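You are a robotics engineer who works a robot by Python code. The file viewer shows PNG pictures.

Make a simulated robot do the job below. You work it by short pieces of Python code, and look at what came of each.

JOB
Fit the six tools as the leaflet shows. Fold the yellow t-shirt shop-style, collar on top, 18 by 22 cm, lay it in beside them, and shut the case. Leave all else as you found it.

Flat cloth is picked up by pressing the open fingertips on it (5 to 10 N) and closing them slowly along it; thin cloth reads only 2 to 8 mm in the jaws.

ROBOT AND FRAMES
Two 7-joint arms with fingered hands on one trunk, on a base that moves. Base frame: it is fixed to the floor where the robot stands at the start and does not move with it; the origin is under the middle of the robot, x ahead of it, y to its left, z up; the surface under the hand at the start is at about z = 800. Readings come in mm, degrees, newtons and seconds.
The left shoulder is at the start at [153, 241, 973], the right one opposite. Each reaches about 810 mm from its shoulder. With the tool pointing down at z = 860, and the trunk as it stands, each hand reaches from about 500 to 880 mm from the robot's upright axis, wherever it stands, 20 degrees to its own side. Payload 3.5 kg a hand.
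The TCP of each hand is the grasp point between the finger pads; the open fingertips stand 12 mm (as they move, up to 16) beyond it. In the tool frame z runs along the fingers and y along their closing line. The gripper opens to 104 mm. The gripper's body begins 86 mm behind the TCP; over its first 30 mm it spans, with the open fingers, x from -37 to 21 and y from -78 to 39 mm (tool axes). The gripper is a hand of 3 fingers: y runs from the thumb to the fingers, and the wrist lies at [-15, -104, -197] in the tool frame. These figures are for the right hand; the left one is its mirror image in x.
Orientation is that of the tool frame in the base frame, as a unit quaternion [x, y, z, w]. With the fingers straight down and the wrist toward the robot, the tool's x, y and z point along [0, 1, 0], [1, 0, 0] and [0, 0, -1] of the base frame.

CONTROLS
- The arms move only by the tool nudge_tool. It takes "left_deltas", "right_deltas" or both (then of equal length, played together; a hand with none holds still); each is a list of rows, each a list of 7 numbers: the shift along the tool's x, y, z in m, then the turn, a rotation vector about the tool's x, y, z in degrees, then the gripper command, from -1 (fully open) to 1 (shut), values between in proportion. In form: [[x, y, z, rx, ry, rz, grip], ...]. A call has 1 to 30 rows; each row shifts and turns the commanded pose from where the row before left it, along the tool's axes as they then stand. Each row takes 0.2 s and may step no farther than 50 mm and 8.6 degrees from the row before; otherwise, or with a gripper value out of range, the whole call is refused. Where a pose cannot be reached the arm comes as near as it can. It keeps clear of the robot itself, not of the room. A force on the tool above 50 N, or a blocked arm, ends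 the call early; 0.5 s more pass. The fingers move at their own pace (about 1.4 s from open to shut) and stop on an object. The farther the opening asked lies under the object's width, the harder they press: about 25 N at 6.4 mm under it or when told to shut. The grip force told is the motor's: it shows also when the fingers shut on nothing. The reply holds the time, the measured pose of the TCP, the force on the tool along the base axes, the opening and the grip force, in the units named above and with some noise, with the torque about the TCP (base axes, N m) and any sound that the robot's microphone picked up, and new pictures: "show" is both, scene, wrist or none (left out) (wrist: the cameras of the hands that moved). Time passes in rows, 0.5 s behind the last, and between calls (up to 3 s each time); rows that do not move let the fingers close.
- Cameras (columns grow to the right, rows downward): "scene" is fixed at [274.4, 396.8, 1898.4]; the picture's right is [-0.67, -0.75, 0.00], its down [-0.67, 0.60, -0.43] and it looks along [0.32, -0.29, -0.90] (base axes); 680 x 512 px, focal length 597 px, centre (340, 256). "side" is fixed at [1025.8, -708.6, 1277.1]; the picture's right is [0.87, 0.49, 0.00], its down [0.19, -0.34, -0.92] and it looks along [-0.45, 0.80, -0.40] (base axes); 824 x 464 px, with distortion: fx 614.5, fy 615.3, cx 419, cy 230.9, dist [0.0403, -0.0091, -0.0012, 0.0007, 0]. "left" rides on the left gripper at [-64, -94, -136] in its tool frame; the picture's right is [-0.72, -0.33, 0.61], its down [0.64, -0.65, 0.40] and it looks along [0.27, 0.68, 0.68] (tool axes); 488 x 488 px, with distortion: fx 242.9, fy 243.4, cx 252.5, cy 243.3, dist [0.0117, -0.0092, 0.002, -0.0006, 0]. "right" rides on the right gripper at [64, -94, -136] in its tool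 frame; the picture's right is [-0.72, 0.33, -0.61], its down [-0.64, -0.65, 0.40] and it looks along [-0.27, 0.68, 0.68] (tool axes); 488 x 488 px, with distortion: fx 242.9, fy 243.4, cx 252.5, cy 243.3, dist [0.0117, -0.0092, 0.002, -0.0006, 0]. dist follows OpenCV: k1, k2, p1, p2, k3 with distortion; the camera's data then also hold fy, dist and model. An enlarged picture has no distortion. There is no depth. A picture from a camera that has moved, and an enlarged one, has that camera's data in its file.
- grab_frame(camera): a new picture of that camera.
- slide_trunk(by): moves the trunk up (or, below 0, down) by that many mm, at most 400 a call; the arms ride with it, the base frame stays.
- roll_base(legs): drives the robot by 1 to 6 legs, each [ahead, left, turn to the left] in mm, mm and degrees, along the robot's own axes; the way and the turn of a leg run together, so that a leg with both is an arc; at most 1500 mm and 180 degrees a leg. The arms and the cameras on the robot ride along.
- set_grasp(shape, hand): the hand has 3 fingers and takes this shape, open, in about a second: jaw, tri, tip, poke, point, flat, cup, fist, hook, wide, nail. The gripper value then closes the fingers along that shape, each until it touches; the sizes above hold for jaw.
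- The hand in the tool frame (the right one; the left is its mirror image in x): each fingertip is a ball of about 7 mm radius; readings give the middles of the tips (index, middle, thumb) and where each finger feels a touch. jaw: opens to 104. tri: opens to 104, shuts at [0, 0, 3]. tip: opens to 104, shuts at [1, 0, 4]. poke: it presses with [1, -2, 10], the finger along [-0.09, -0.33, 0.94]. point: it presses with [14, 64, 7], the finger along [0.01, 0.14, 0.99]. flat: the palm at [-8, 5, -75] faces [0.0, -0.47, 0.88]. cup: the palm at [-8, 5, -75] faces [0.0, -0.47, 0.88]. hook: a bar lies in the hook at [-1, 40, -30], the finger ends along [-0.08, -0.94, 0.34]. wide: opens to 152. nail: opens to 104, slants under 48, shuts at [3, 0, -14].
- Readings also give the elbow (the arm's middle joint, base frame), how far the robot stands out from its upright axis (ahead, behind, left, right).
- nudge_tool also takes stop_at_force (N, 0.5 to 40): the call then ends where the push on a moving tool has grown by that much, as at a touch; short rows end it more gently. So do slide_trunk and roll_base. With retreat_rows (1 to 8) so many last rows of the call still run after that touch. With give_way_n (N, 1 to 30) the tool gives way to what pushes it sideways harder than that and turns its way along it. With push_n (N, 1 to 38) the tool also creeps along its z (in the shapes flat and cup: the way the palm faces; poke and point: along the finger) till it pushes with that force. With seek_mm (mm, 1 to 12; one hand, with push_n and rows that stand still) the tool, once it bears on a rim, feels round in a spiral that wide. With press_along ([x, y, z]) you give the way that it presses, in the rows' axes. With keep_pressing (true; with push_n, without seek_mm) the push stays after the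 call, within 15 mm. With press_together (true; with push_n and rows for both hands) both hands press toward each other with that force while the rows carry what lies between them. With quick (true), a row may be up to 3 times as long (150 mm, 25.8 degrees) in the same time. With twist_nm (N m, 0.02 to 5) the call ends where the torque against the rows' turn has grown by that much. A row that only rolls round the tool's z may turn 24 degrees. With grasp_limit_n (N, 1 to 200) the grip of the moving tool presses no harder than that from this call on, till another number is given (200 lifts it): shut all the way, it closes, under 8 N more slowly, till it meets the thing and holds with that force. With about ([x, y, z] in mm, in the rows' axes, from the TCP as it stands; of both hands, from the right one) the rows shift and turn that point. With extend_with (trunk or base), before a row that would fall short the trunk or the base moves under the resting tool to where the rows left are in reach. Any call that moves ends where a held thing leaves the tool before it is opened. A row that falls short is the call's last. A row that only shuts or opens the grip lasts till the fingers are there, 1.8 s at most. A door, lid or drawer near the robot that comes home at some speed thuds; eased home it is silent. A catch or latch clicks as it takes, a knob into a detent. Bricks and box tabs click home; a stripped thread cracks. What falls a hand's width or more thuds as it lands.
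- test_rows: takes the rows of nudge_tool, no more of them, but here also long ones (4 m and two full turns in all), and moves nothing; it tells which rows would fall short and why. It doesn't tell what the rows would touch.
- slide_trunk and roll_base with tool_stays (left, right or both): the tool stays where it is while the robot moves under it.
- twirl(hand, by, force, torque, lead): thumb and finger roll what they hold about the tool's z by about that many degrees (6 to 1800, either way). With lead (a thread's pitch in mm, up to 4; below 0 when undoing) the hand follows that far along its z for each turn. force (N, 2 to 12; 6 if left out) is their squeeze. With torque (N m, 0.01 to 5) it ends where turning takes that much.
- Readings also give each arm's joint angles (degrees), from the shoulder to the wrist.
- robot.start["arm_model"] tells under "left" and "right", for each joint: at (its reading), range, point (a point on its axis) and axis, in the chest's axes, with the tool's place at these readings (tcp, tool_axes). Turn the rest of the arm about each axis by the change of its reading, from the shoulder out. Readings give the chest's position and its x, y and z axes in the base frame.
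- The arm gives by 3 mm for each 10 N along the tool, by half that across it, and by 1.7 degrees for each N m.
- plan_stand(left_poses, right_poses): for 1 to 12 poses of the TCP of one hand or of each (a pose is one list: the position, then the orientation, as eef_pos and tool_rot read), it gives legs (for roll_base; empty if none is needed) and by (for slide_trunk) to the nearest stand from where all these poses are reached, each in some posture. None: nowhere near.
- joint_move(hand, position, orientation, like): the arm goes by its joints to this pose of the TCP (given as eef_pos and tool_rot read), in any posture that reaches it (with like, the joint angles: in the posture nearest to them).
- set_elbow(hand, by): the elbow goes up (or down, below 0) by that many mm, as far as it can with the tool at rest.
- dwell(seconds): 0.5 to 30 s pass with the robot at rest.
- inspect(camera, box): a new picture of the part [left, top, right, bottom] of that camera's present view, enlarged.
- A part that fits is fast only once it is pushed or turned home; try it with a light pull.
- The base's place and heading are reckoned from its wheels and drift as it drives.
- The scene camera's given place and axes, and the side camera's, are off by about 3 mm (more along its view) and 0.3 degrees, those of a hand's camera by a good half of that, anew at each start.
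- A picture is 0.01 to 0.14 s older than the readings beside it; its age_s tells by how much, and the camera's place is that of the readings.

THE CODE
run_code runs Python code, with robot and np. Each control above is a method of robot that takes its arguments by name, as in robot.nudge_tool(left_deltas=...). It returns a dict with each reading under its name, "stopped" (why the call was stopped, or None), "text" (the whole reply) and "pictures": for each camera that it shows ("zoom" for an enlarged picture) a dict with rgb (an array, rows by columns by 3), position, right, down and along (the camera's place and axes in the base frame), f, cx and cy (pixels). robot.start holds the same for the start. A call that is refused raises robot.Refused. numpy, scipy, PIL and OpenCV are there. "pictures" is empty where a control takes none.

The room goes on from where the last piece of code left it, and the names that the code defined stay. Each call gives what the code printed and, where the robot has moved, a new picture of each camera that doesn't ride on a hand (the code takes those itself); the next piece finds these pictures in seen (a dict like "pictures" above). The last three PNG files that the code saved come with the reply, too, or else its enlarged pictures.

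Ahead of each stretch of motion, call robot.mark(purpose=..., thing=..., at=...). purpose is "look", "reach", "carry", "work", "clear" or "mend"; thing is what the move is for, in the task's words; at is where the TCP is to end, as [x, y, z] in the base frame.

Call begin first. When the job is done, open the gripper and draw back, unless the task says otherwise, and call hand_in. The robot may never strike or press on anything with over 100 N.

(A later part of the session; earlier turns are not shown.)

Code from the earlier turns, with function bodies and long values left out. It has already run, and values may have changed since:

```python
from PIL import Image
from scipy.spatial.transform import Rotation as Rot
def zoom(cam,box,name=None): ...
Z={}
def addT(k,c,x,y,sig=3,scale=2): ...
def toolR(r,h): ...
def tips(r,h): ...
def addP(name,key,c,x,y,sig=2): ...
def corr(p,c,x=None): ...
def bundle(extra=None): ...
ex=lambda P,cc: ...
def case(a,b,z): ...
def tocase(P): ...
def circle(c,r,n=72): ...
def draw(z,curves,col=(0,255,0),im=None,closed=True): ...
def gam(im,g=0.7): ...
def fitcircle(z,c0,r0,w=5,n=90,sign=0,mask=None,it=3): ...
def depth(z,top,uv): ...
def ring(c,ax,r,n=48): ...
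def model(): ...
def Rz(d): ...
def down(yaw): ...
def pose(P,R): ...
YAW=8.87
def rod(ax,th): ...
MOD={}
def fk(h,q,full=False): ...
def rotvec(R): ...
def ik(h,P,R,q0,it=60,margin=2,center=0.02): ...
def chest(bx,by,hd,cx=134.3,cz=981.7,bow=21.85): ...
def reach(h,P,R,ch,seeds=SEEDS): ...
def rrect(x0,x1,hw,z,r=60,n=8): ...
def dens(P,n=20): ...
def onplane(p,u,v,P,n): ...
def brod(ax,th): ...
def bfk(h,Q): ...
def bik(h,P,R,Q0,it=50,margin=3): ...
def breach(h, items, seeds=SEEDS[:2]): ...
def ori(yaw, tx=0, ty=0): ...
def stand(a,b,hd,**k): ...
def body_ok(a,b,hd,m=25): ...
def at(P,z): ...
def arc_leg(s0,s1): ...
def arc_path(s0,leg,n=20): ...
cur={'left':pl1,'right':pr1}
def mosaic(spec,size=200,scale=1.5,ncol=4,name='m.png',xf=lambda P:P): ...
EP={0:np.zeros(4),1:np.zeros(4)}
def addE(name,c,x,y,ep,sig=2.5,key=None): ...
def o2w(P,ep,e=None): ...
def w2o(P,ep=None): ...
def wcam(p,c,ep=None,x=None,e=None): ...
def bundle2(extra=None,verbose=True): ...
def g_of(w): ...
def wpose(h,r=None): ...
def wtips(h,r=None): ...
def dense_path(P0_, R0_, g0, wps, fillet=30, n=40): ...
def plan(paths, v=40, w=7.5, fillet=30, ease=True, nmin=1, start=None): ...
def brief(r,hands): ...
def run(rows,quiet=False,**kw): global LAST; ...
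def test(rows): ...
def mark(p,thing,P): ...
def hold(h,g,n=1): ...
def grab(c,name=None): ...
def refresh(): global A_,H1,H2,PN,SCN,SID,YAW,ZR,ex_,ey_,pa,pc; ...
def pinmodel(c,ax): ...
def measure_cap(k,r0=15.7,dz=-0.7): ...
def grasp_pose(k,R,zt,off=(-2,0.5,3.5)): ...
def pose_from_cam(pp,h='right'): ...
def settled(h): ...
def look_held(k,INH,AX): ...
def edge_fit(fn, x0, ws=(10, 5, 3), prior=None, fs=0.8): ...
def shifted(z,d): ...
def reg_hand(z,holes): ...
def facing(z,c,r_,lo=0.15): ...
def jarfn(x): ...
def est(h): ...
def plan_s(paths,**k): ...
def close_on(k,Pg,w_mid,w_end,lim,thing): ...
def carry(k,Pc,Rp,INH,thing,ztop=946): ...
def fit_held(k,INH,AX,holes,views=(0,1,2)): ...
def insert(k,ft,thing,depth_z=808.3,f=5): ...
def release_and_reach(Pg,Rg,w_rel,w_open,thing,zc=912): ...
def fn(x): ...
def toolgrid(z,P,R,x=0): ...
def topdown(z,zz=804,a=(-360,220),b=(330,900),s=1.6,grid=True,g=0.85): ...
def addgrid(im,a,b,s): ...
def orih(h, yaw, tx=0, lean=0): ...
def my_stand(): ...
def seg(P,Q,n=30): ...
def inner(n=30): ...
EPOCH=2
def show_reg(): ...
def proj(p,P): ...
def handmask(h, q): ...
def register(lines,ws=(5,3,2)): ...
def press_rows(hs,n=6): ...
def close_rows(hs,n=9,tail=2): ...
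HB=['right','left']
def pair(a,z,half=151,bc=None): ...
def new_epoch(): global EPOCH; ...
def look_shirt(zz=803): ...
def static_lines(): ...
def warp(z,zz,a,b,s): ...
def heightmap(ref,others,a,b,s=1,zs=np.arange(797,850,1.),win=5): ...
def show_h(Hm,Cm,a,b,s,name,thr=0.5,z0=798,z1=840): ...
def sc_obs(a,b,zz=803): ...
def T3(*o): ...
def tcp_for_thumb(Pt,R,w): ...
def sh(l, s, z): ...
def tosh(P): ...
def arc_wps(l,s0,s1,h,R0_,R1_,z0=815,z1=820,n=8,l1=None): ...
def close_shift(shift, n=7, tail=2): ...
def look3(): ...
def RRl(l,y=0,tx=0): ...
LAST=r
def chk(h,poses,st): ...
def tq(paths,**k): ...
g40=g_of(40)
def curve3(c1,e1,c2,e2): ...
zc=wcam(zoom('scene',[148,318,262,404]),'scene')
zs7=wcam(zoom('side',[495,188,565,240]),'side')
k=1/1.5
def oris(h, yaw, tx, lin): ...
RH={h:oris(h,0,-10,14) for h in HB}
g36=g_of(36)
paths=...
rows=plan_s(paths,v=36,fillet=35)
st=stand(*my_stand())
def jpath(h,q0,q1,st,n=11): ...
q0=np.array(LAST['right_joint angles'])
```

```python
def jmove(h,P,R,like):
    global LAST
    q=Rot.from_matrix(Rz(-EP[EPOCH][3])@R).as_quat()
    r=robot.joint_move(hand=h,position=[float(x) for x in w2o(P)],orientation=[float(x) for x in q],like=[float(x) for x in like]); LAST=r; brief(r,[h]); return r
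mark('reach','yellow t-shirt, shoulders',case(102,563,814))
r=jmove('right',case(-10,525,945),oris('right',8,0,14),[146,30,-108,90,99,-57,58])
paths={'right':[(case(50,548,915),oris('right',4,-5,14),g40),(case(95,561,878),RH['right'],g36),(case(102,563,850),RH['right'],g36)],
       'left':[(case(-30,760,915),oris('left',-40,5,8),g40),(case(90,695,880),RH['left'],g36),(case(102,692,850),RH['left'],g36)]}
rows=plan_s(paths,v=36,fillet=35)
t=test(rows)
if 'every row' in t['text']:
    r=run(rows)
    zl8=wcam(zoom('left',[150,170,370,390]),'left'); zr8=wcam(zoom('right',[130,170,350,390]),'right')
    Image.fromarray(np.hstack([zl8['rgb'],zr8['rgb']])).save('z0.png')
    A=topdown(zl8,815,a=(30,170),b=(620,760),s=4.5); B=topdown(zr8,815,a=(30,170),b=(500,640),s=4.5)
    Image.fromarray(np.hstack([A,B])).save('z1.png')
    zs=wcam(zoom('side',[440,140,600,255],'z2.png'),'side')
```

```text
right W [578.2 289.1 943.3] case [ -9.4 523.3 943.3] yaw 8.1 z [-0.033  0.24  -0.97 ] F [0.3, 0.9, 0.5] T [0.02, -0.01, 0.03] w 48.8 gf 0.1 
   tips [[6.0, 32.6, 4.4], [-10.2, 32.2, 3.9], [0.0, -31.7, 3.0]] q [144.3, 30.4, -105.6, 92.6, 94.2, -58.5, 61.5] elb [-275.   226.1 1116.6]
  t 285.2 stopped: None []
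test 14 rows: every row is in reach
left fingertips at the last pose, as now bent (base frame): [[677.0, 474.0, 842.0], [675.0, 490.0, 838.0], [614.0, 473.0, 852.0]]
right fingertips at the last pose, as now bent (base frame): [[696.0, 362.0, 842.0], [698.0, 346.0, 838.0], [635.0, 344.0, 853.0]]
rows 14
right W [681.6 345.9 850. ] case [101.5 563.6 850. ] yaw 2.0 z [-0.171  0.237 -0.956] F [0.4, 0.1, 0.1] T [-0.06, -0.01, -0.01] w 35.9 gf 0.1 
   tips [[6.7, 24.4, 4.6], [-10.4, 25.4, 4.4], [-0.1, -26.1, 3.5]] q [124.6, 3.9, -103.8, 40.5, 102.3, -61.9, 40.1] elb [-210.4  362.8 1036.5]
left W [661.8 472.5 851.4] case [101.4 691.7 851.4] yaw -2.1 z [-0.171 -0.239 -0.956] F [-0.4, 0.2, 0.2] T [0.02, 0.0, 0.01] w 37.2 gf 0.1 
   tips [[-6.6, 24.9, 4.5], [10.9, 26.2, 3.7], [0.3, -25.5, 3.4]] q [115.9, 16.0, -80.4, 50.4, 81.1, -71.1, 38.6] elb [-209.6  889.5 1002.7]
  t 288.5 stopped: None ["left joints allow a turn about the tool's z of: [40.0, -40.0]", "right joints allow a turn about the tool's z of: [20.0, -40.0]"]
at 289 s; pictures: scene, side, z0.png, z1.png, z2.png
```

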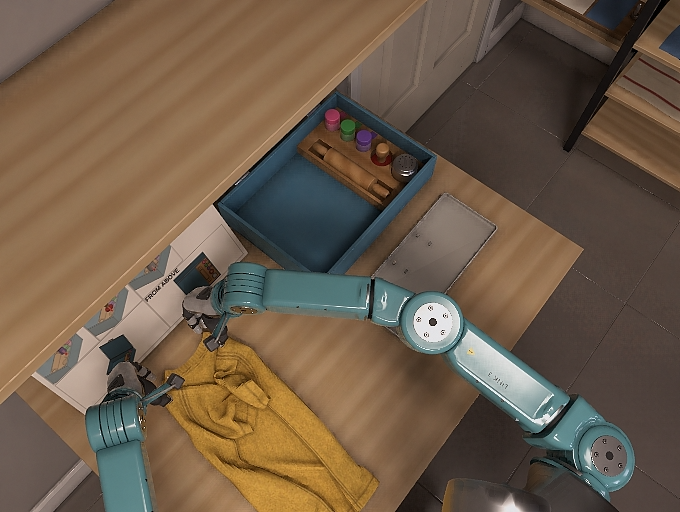

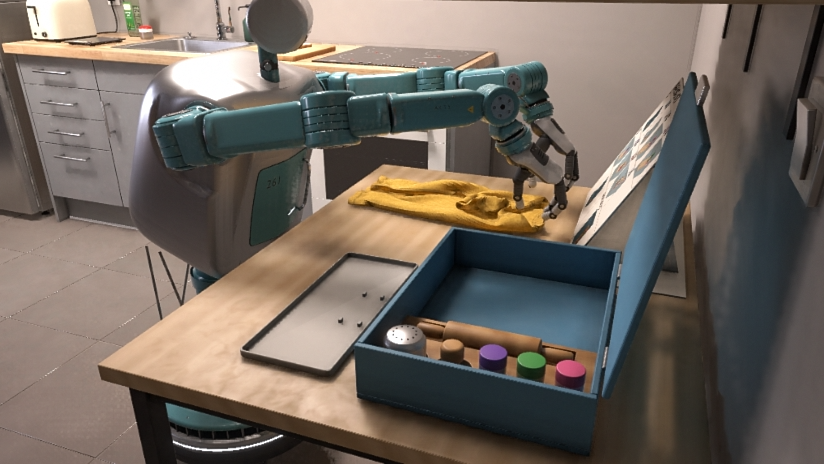

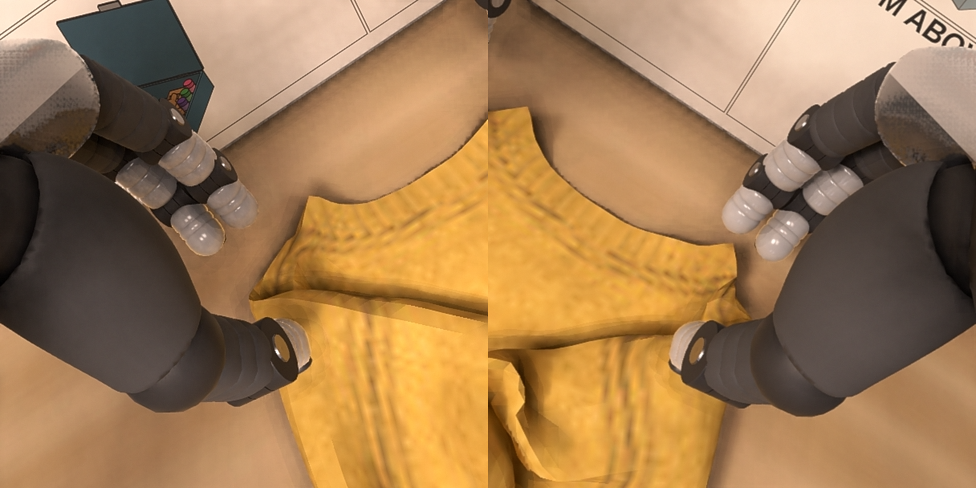

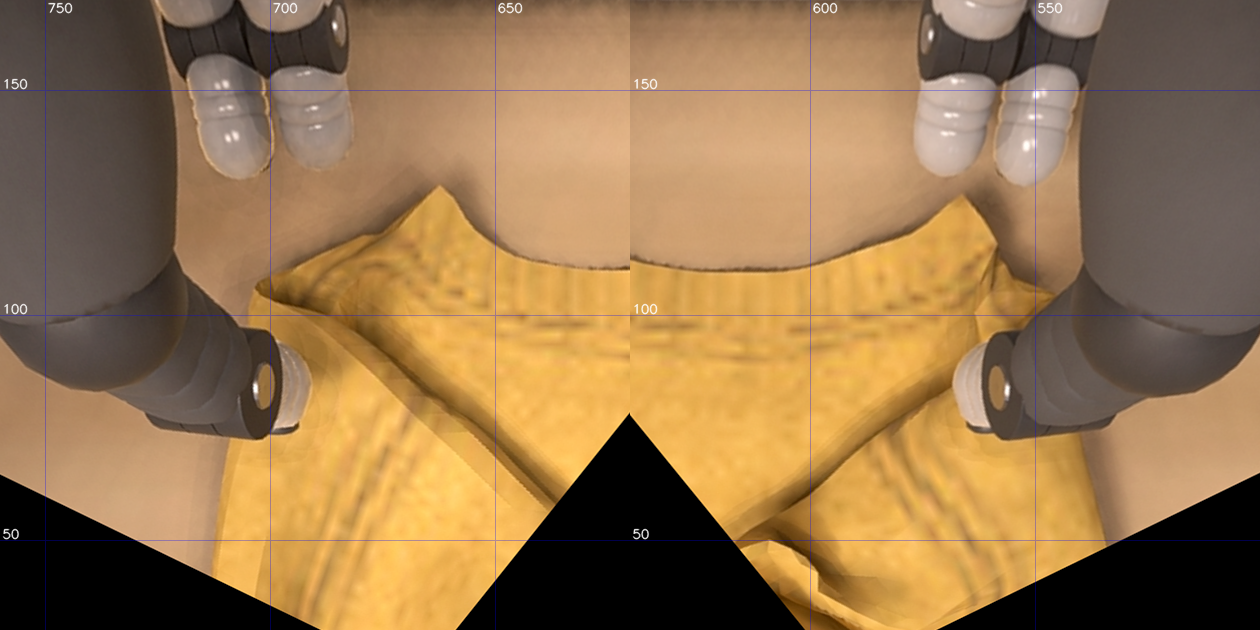

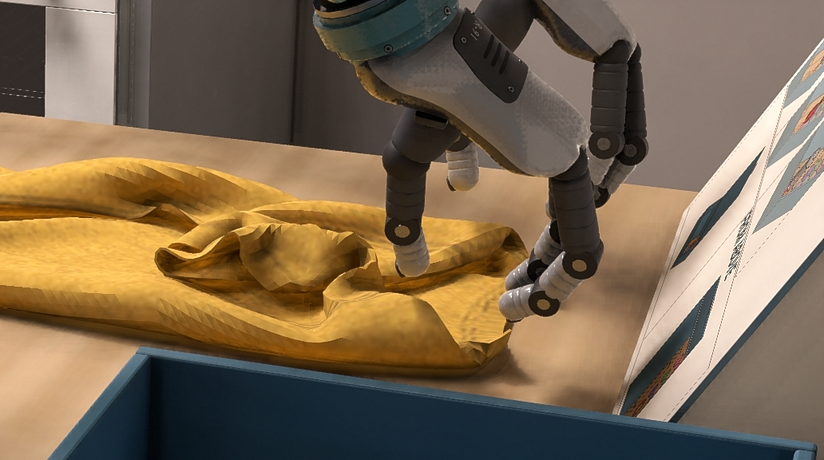

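```python
gL,gR=g_of(48),g_of(54)
paths={'right':[(case(101,561,838),RH['right'],gR),(case(101,561,823),RH['right'],gR)],
       'left':[(case(98,690,838),RH['left'],gL),(case(98,690,823),RH['left'],gL)]}
rows=plan_s(paths,v=9,fillet=5)
r=run(rows,quiet=True)
r=run(press_rows(HB,4),push_n=5)
for h in HB: print(np.array([tocase(p) for p in wtips(h)]))
zl8=wcam(zoom('left',[150,170,370,390]),'left'); zr8=wcam(zoom('right',[130,170,350,390]),'right')
Image.fromarray(np.hstack([zl8['rgb'],zr8['rgb']])).save('z0.png')
zs=wcam(zoom('side',[480,170,580,250],'z2.png'),'side')
```

```text
rows 4
right W [679.2 343.8 821.1] case [ 98.8 561.9 821.1] yaw 2.5 z [-0.17   0.237 -0.956] F [0.9, -0.2, 4.8] T [0.01, -0.14, 0.0] w 53.2 gf 0.1 
   tips [[6.2, 34.0, 4.3], [-10.2, 33.5, 3.1], [0.1, -34.5, 2.6]] q [122.0, 5.7, -104.3, 44.3, 99.7, -58.5, 42.2] elb [-208.8  351.2 1021.5]
left W [658.2 468.2 820.1] case [ 97.1 688.  820.1] yaw -2.6 z [-0.168 -0.237 -0.957] F [2.0, 0.6, 4.4] T [0.07, -0.14, -0.04] w 47.6 gf 0.0 
   tips [[-6.0, 31.2, 3.5], [11.1, 31.2, 3.4], [0.3, -32.5, 3.0]] q [112.6, 17.4, -80.8, 54.3, 78.8, -68.3, 40.7] elb [-210.7  898.3  985. ]
  t 291.2 stopped: None ['left_mean force: [0.91, 0.66, 2.41]', 'left_touch: [-, [15.3, 28.6, 11.8], -]', 'right_mean force: [0.46, -0.15, 2.51]', 'right_touch: [-, [-15.1, 31.8, 11.1], -]', "left joints allow a turn about the tool's z of: [40.0, -40.0]", "right joints allow a turn about the tool's z of: [30.0, -40.0]"]
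[[131.5 570.4 812.9]
 [131.3 554.2 810.1]
 [ 64.3 561.1 824.3]]
[[127.3 679.9 813.1]
 [127.4 696.6 809.1]
 [ 64.6 689.  822.4]]
at 291 s; pictures: scene, side, z0.png, z2.png
```

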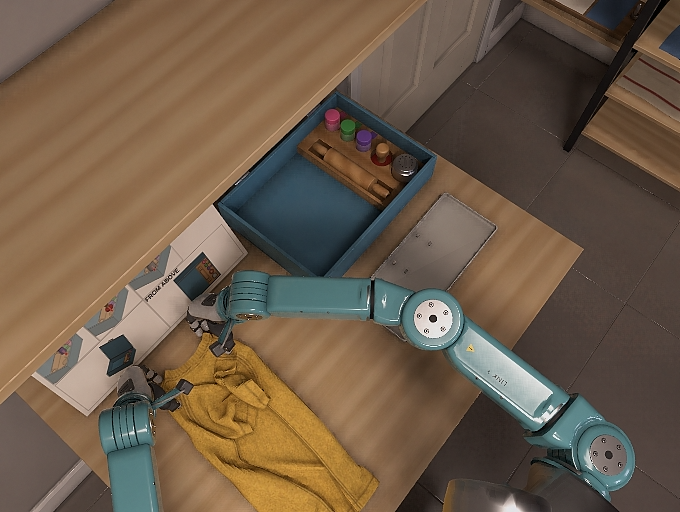

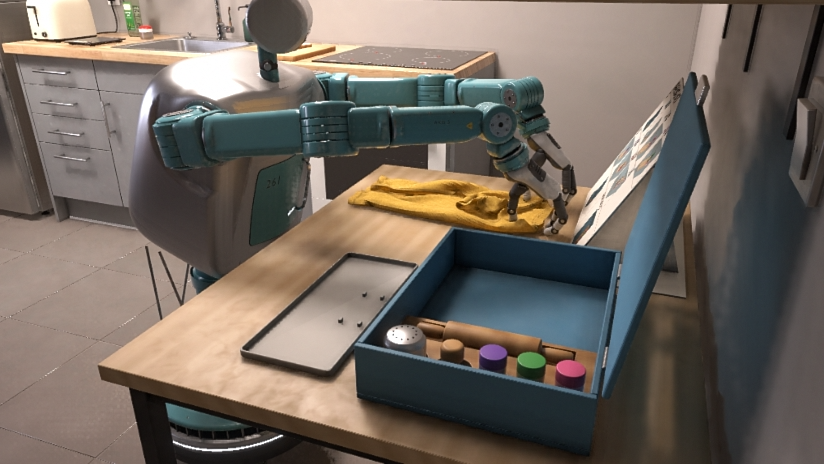

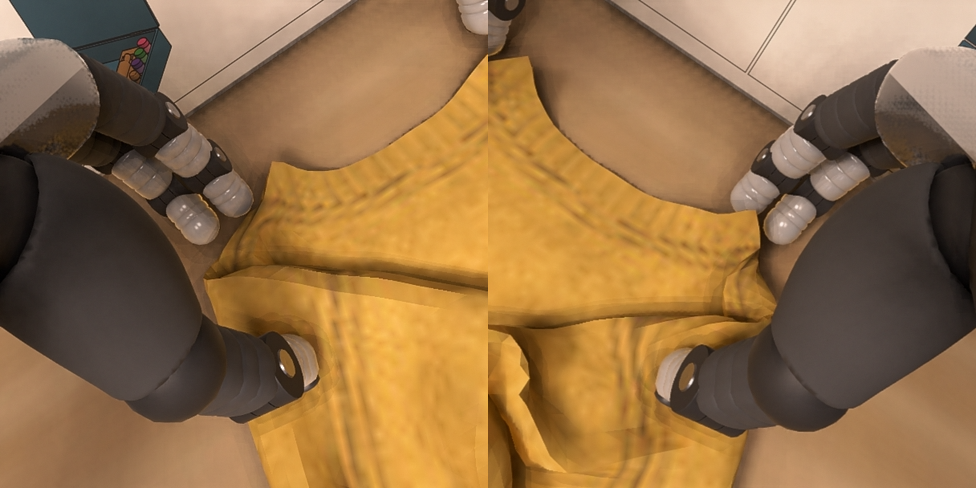

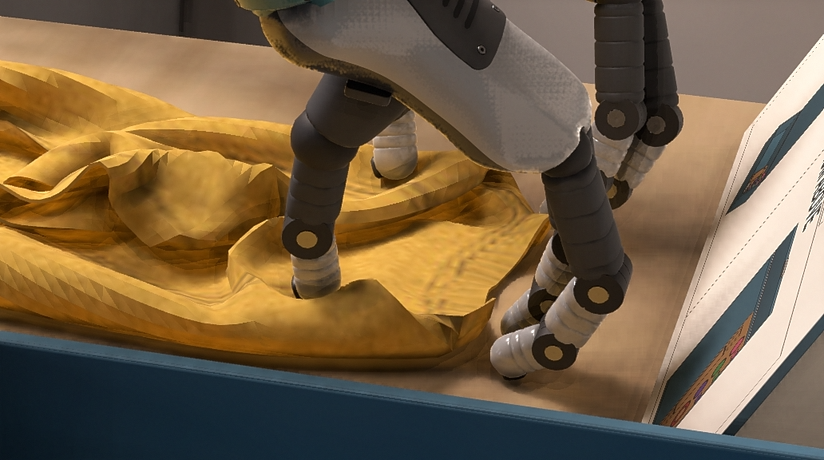

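```python
r=run(close_shift({'left':-19,'right':-22},n=9),push_n=4)
for h in HB: print(np.array([tocase(p) for p in wtips(h)]))
zl8=wcam(zoom('left',[150,170,370,390]),'left'); zr8=wcam(zoom('right',[130,170,350,390]),'right')
Image.fromarray(np.hstack([zl8['rgb'],zr8['rgb']])).save('z0.png')
zs=wcam(zoom('side',[470,170,570,250],'z2.png'),'side')
```

```text
rows 11
left W [639.5 464.1 814.1] case [ 78.  686.9 814.1] yaw -2.7 z [-0.173 -0.238 -0.956] F [1.1, 1.3, 3.5] T [0.02, -0.01, 0.04] w 6.8 gf 25.2 
   tips [[-7.2, 9.5, 2.5], [11.3, 8.3, 2.0], [-0.8, -4.9, 1.2]] q [111.7, 21.5, -81.2, 63.9, 77.1, -69.0, 46.5] elb [-213.7  919.1  980.2]
right W [657.1 340.1 814.7] case [ 76.3 561.6 814.7] yaw 2.4 z [-0.175  0.241 -0.955] F [0.8, 0.3, 4.2] T [-0.05, -0.01, -0.01] w 7.2 gf 25.0 
   tips [[5.4, 8.3, 3.1], [-10.8, 8.6, 2.7], [2.1, -5.2, 0.7]] q [123.8, 10.8, -105.8, 57.2, 96.5, -56.9, 50.8] elb [-213.3  320.6 1031.1]
  t 294.0 stopped: None ['left_mean force: [0.66, 0.3, 3.55]', 'left_touch: [-, [15.2, 5.8, 10.0], -]', 'right_mean force: [1.15, -0.35, 2.99]', 'right_touch: [-, [-15.0, 6.0, 10.4], -]', "left joints allow a turn about the tool's z of: [60.0, -60.0]", "right joints allow a turn about the tool's z of: [40.0, -50.0]"]
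[[ 84.  567.9 811.6]
 [ 84.3 552.1 808. ]
 [ 71.1 563.6 815.4]]
[[ 86.9 678.8 811.8]
 [ 85.9 697.  808. ]
 [ 73.  686.  813.9]]
at 295 s; pictures: scene, side, z0.png, z2.png
```

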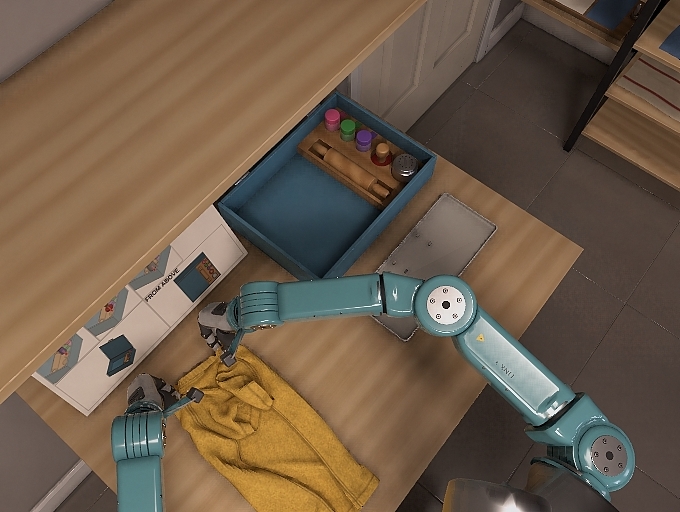

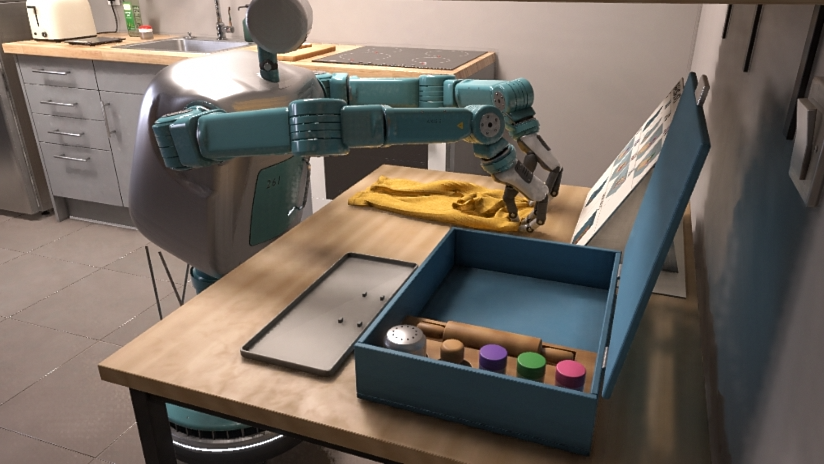

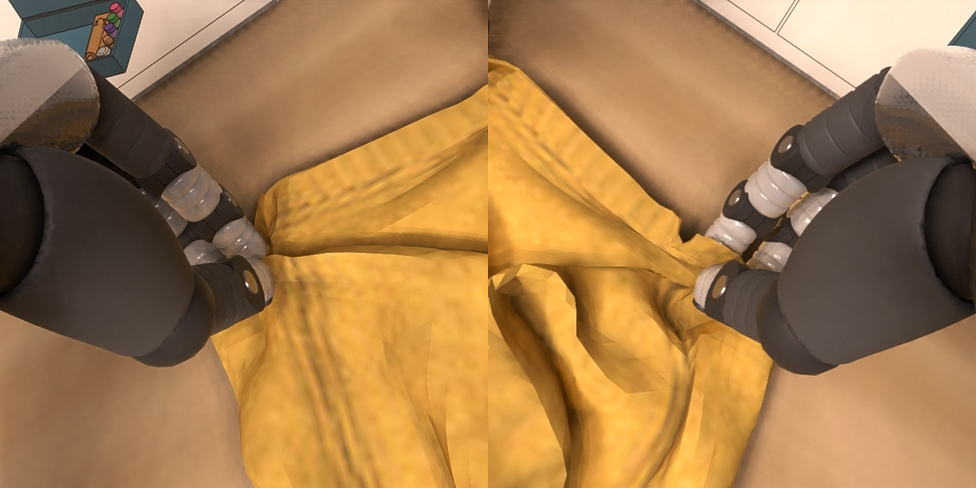

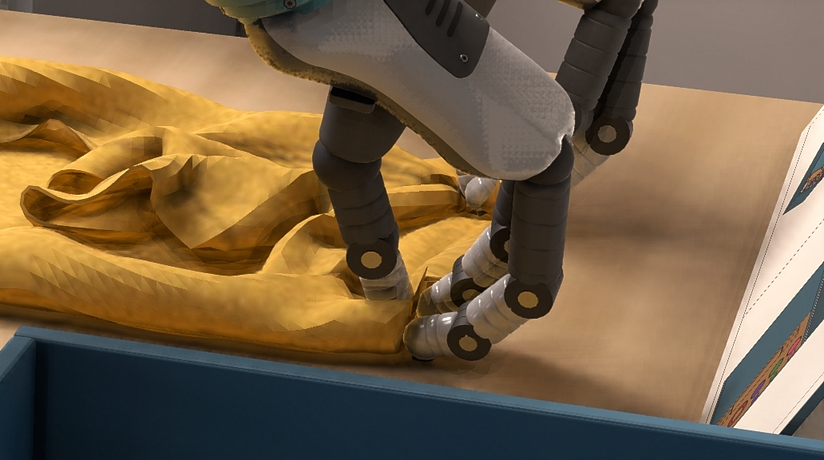

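```python
def both(a,z,tx,db=0,sp=0,lin=14,skew=0):
    return {'right':(case(a-skew,561.6+db-sp,z),oris('right',0,tx,lin),1),'left':(case(a+skew,687+db+sp,z),oris('left',0,tx,lin),1)}
def bpath(*ws): return {h:[w[h] for w in ws] for h in HB}
mark('work','yellow t-shirt, half fold',case(-275,580,835))
rows=plan_s(bpath(both(76,835,-8),both(62,868,-3,1,2)),v=10,fillet=10)
r=run(rows)
zl8=wcam(zoom('left',[130,150,410,430]),'left'); zr8=wcam(zoom('right',[90,150,370,430]),'right')
Image.fromarray(np.hstack([zl8['rgb'],zr8['rgb']])).save('z0.png')
zs=wcam(zoom('side',[440,150,570,250],'z2.png'),'side')
Z['sc2']=wcam(zoom('scene',[130,290,290,410],'z1.png'),'scene')
```

```text
rows 7
right W [643.3 336.8 867.8] case [ 62.2 560.5 867.8] yaw 1.1 z [-0.06   0.239 -0.969] F [0.2, 0.4, -0.4] T [0.03, -0.01, -0.01] w 4.7 gf 11.0 
   tips [[5.9, 9.6, 3.7], [-10.8, 8.6, 2.7], [1.7, -7.3, 2.0]] q [131.2, 16.0, -106.2, 70.9, 89.6, -56.5, 62.6] elb [-227.6  296.  1066.8]
left W [623.6 465.9 866.7] case [ 62.6 691.1 866.7] yaw -0.5 z [-0.054 -0.243 -0.968] F [0.2, 0.2, -0.7] T [-0.01, 0.02, -0.01] w 0.1 gf 11.1 
   tips [[-6.4, 5.1, 2.7], [11.0, 6.8, 4.1], [-0.9, -0.9, 0.0]] q [115.6, 27.2, -79.8, 77.4, 71.8, -71.2, 56.4] elb [-227.2  945.2  999.4]
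  t 296.9 stopped: None ["left joints allow a turn about the tool's z of: [80.0, -70.0]", "right joints allow a turn about the tool's z of: [60.0, -70.0]"]
at 297 s; pictures: scene, side, z0.png, z2.png, z1.png
```

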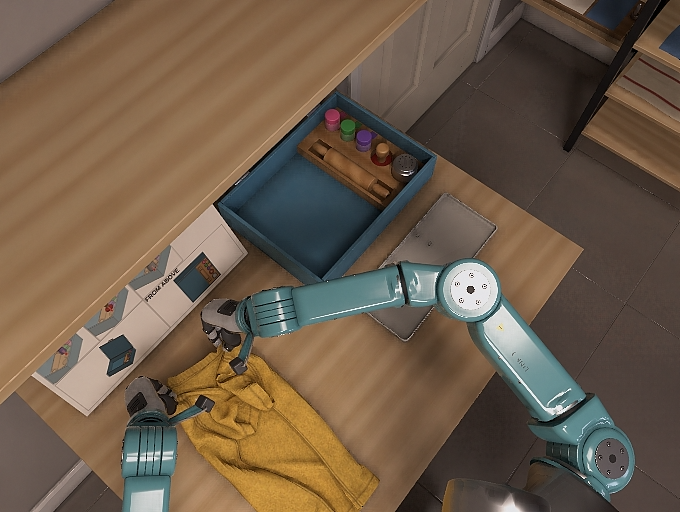

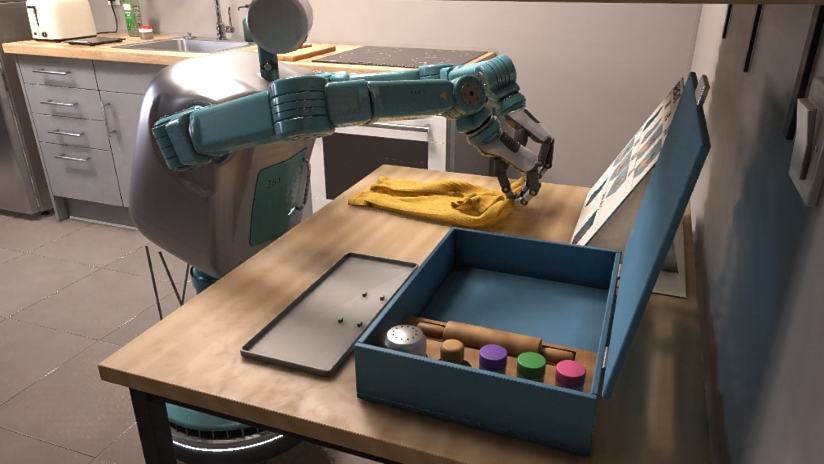

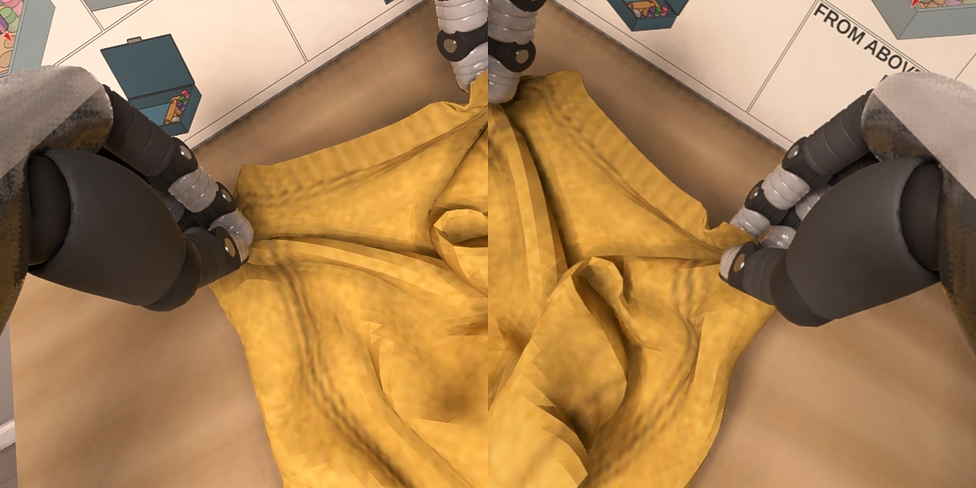

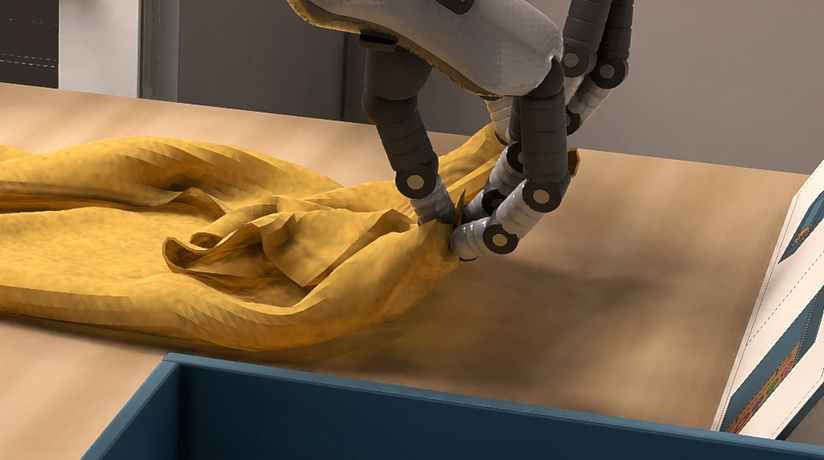

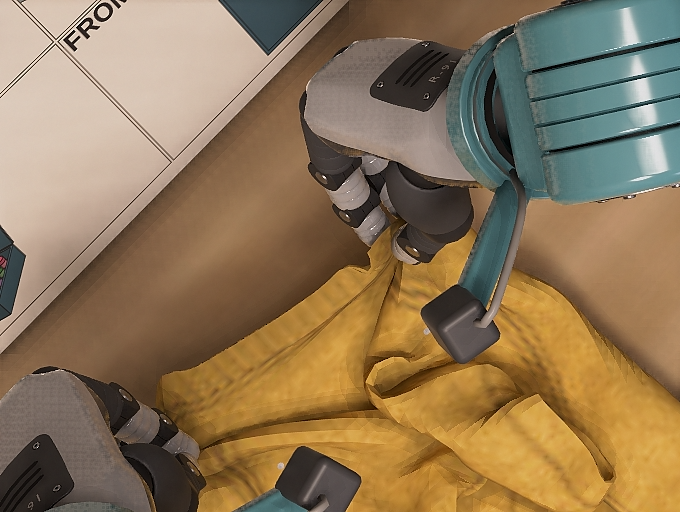

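```python
rows=plan_s(bpath(both(20,895,8,3,3),both(-45,950,20,7,3),both(-100,990,26,10,3)),v=24,fillet=25)
t=test(rows)
if 'every row' in t['text']:
    r=run(rows)
    grab('left');grab('right')
    Image.fromarray(np.hstack([cur['left']['rgb'],cur['right']['rgb']])).save('z0.png')
    zs=wcam(zoom('side',[320,50,600,250],'z2.png'),'side')
    Z['sc2']=wcam(zoom('scene',[150,330,400,512],'z1.png'),'scene')
```

```text
test 10 rows: every row is in reach
left fingertips at the last pose, as now bent (base frame): [[452.0, 446.0, 990.0], [451.0, 463.0, 986.0], [446.0, 450.0, 989.0]]
right fingertips at the last pose, as now bent (base frame): [[474.0, 330.0, 990.0], [476.0, 314.0, 987.0], [460.0, 325.0, 984.0]]
rows 10
right W [481.6 321.4 989. ] case [-100.  570.  989.] yaw -6.9 z [ 0.44   0.215 -0.872] F [0.3, -0.1, 0.1] T [-0.03, 0.01, 0.0] w 5.1 gf 10.9 
   tips [[5.9, 8.9, 4.1], [-10.8, 8.6, 2.7], [1.4, -5.3, 2.1]] q [152.5, 25.6, -99.4, 126.1, 60.3, -81.1, 115.6] elb [-291.4  248.2 1157.3]
left W [461.3 446.9 989. ] case [-100.8  697.2  989. ] yaw 6.8 z [ 0.438 -0.217 -0.872] F [0.4, -0.5, -0.5] T [-0.03, -0.01, -0.04] w 0.0 gf 11.4 
   tips [[-7.0, 5.2, 3.2], [11.0, 6.8, 4.1], [0.0, 0.5, 0.0]] q [129.3, 42.8, -75.5, 134.3, 54.2, -92.7, 96.9] elb [-280.2 1019.6 1054.8]
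  t 299.4 stopped: None ["left joints allow a turn about the tool's z of: [250.0, -80.0]", "right joints allow a turn about the tool's z of: [80.0, -60.0]"]
at 301 s; pictures: scene, side, z0.png, z2.png, z1.png
```

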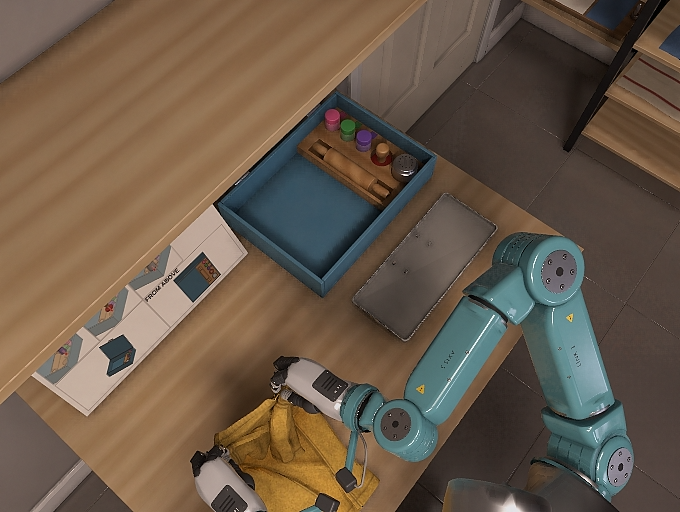

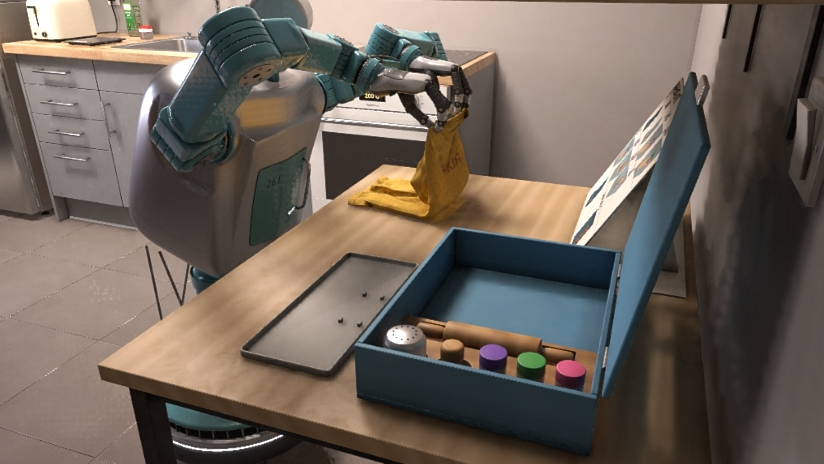

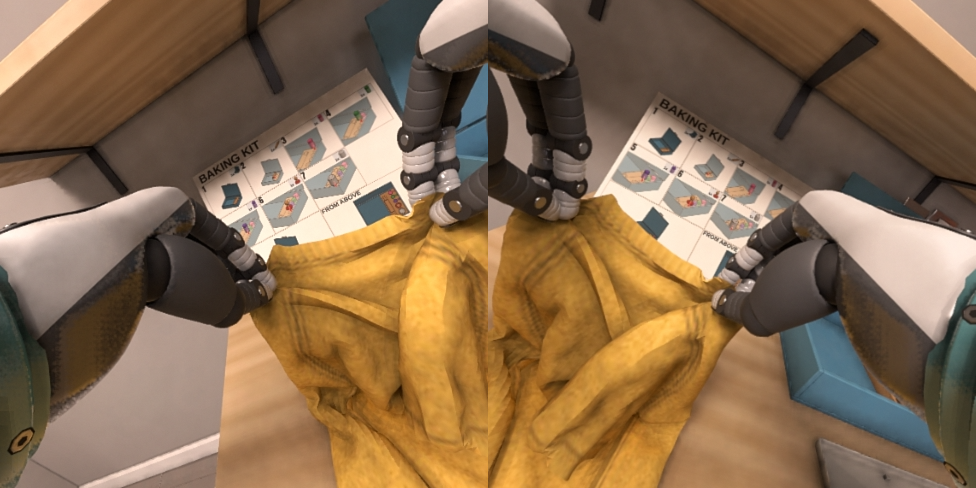

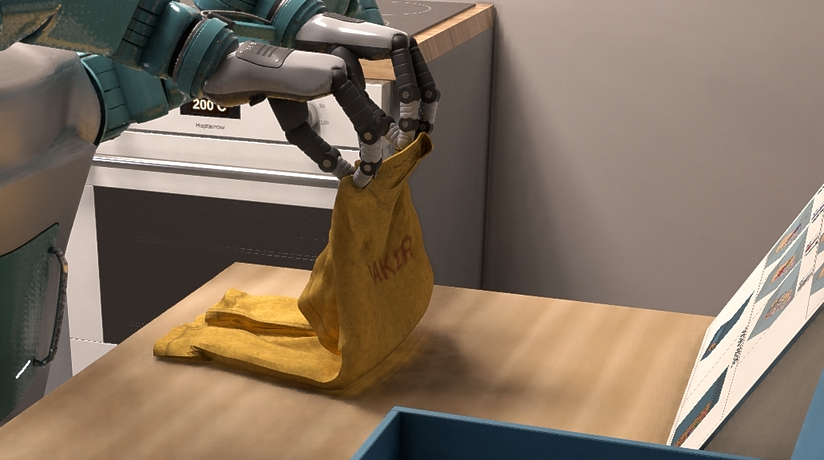

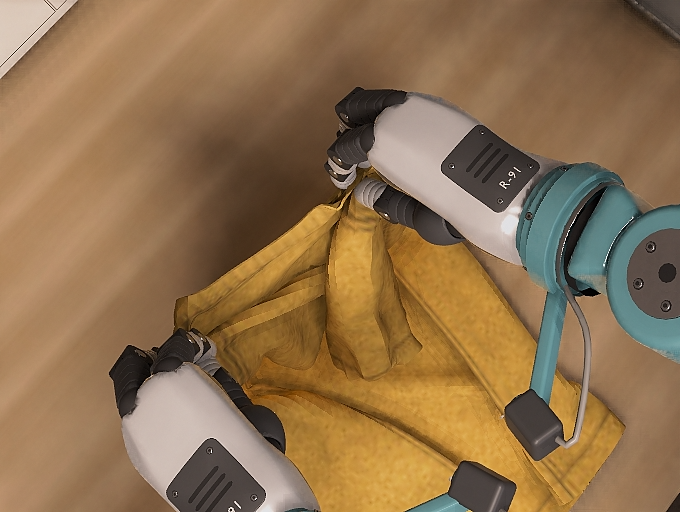

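```python
r=robot.roll_base(legs=[[-250,0,0]],tool_stays='both'); LAST=r; print(r['stopped'])
new_epoch(); brief(r,HB); print(my_stand())
grab('left');grab('right')
import copy
e_before=EP[EPOCH].copy()
Image.fromarray(np.hstack([cur['left']['rgb'],cur['right']['rgb']])).save('z0.png')
zs=wcam(zoom('side',[320,50,600,250],'z2.png'),'side')
```

```text
None
right W [481.6 325.  989.4] case [-99.4 573.6 989.4] yaw -7.0 z [ 0.442  0.221 -0.869] F [-0.2, 0.9, 0.4] T [0.01, -0.01, 0.0] w 5.1 gf 11.5 
   tips [[5.5, 8.8, 3.7], [-10.8, 8.6, 2.7], [1.4, -7.1, 2.5]] q [135.6, 10.5, -104.4, 63.6, 61.7, -50.5, 78.9] elb [-477.2  326.8 1091.9]
left W [461.4 452.9 990.4] case [-99.7 703.1 990.4] yaw 6.8 z [ 0.443 -0.218 -0.87 ] F [-0.1, 0.4, 0.5] T [0.01, -0.01, -0.01] w 0.0 gf 11.0 
   tips [[-7.0, 5.2, 3.2], [11.0, 6.8, 4.1], [0.0, 0.5, 0.0]] q [122.7, 23.9, -80.7, 72.1, 49.9, -59.1, 65.4] elb [-473.3  936.4 1033. ]
  t 306.1 stopped: None []
(np.float64(-908.1), np.float64(596.4), np.float64(-0.1455523112426853))
at 307 s; pictures: scene, side, z0.png, z2.png
```

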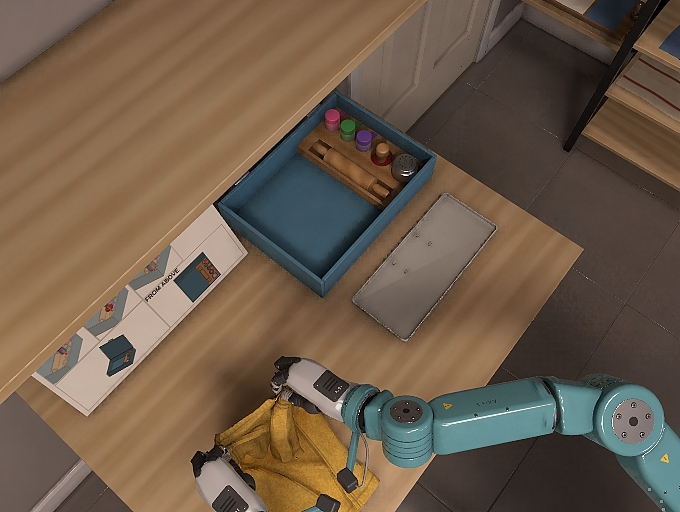

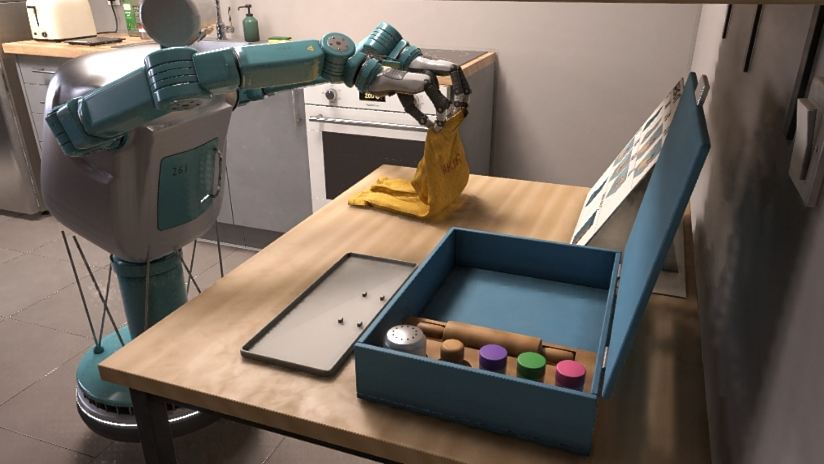

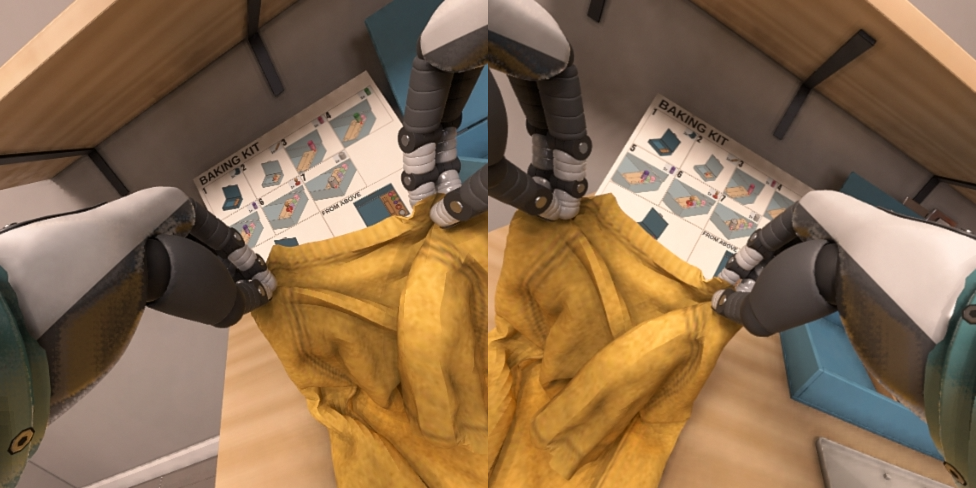

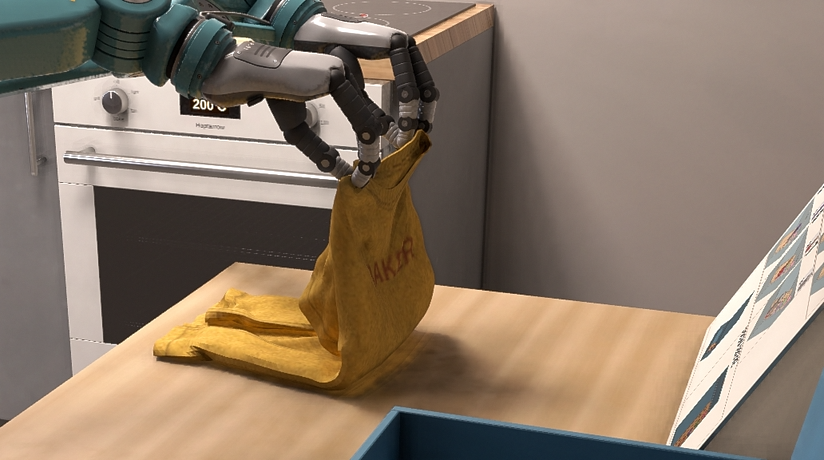

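```python
rows=plan_s(bpath(both(-150,958,30,14,3),both(-215,898,37,17,4),both(-272,852,42,19,4,skew=2)),v=20,fillet=25)
t=test(rows)
if 'every row' in t['text']:
    r=run(rows)
    grab('left');grab('right')
    Image.fromarray(np.hstack([cur['left']['rgb'],cur['right']['rgb']])).save('z0.png')
    zs=wcam(zoom('side',[300,130,500,242],'z1.png'),'side')
    Z['sc2']=wcam(zoom('scene',[200,360,402,512]),'scene'); Image.fromarray(topdown(Z['sc2'],822,a=(-360,-40),b=(500,780),s=3)).save('z2.png')
```

```text
test 13 rows: every row is in reach
left fingertips at the last pose, as now bent (base frame): [[282.0, 429.0, 853.0], [282.0, 446.0, 849.0], [276.0, 434.0, 851.0]]
right fingertips at the last pose, as now bent (base frame): [[302.0, 309.0, 856.0], [304.0, 292.0, 853.0], [289.0, 305.0, 846.0]]
rows 13
right W [307.8 300.5 851.4] case [-274.9  576.1  851.4] yaw -11.9 z [ 0.668  0.186 -0.72 ] F [0.3, -2.7, 1.3] T [0.25, 0.34, 0.69] w 3.8 gf 19.8 
   tips [[5.5, 8.8, 3.7], [-11.7, 7.8, 2.5], [1.8, -5.7, 2.1]] q [128.0, 17.8, -116.3, 122.0, 15.2, -91.3, 131.0] elb [-469.   286.8 1043.7]
left W [292.3 432.6 852.1] case [-270.   709.1  852.1] yaw 11.9 z [ 0.666 -0.188 -0.722] F [-0.2, 2.8, -1.7] T [-0.1, -0.26, -0.73] w 0.0 gf 19.8 
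   tips [[-6.5, 3.8, 4.3], [11.0, 6.8, 4.1], [-0.2, 0.8, 1.3]] q [103.1, 42.7, -91.9, 130.5, 0.6, -84.7, 105.1] elb [-518.1 1021.7  936.9]
  t 310.3 stopped: None ["left joints allow a turn about the tool's z of: [350.0, -40.0]", "right joints allow a turn about the tool's z of: [60.0, -360.0]"]
at 310 s; pictures: scene, side, z0.png, z1.png, z2.png
```

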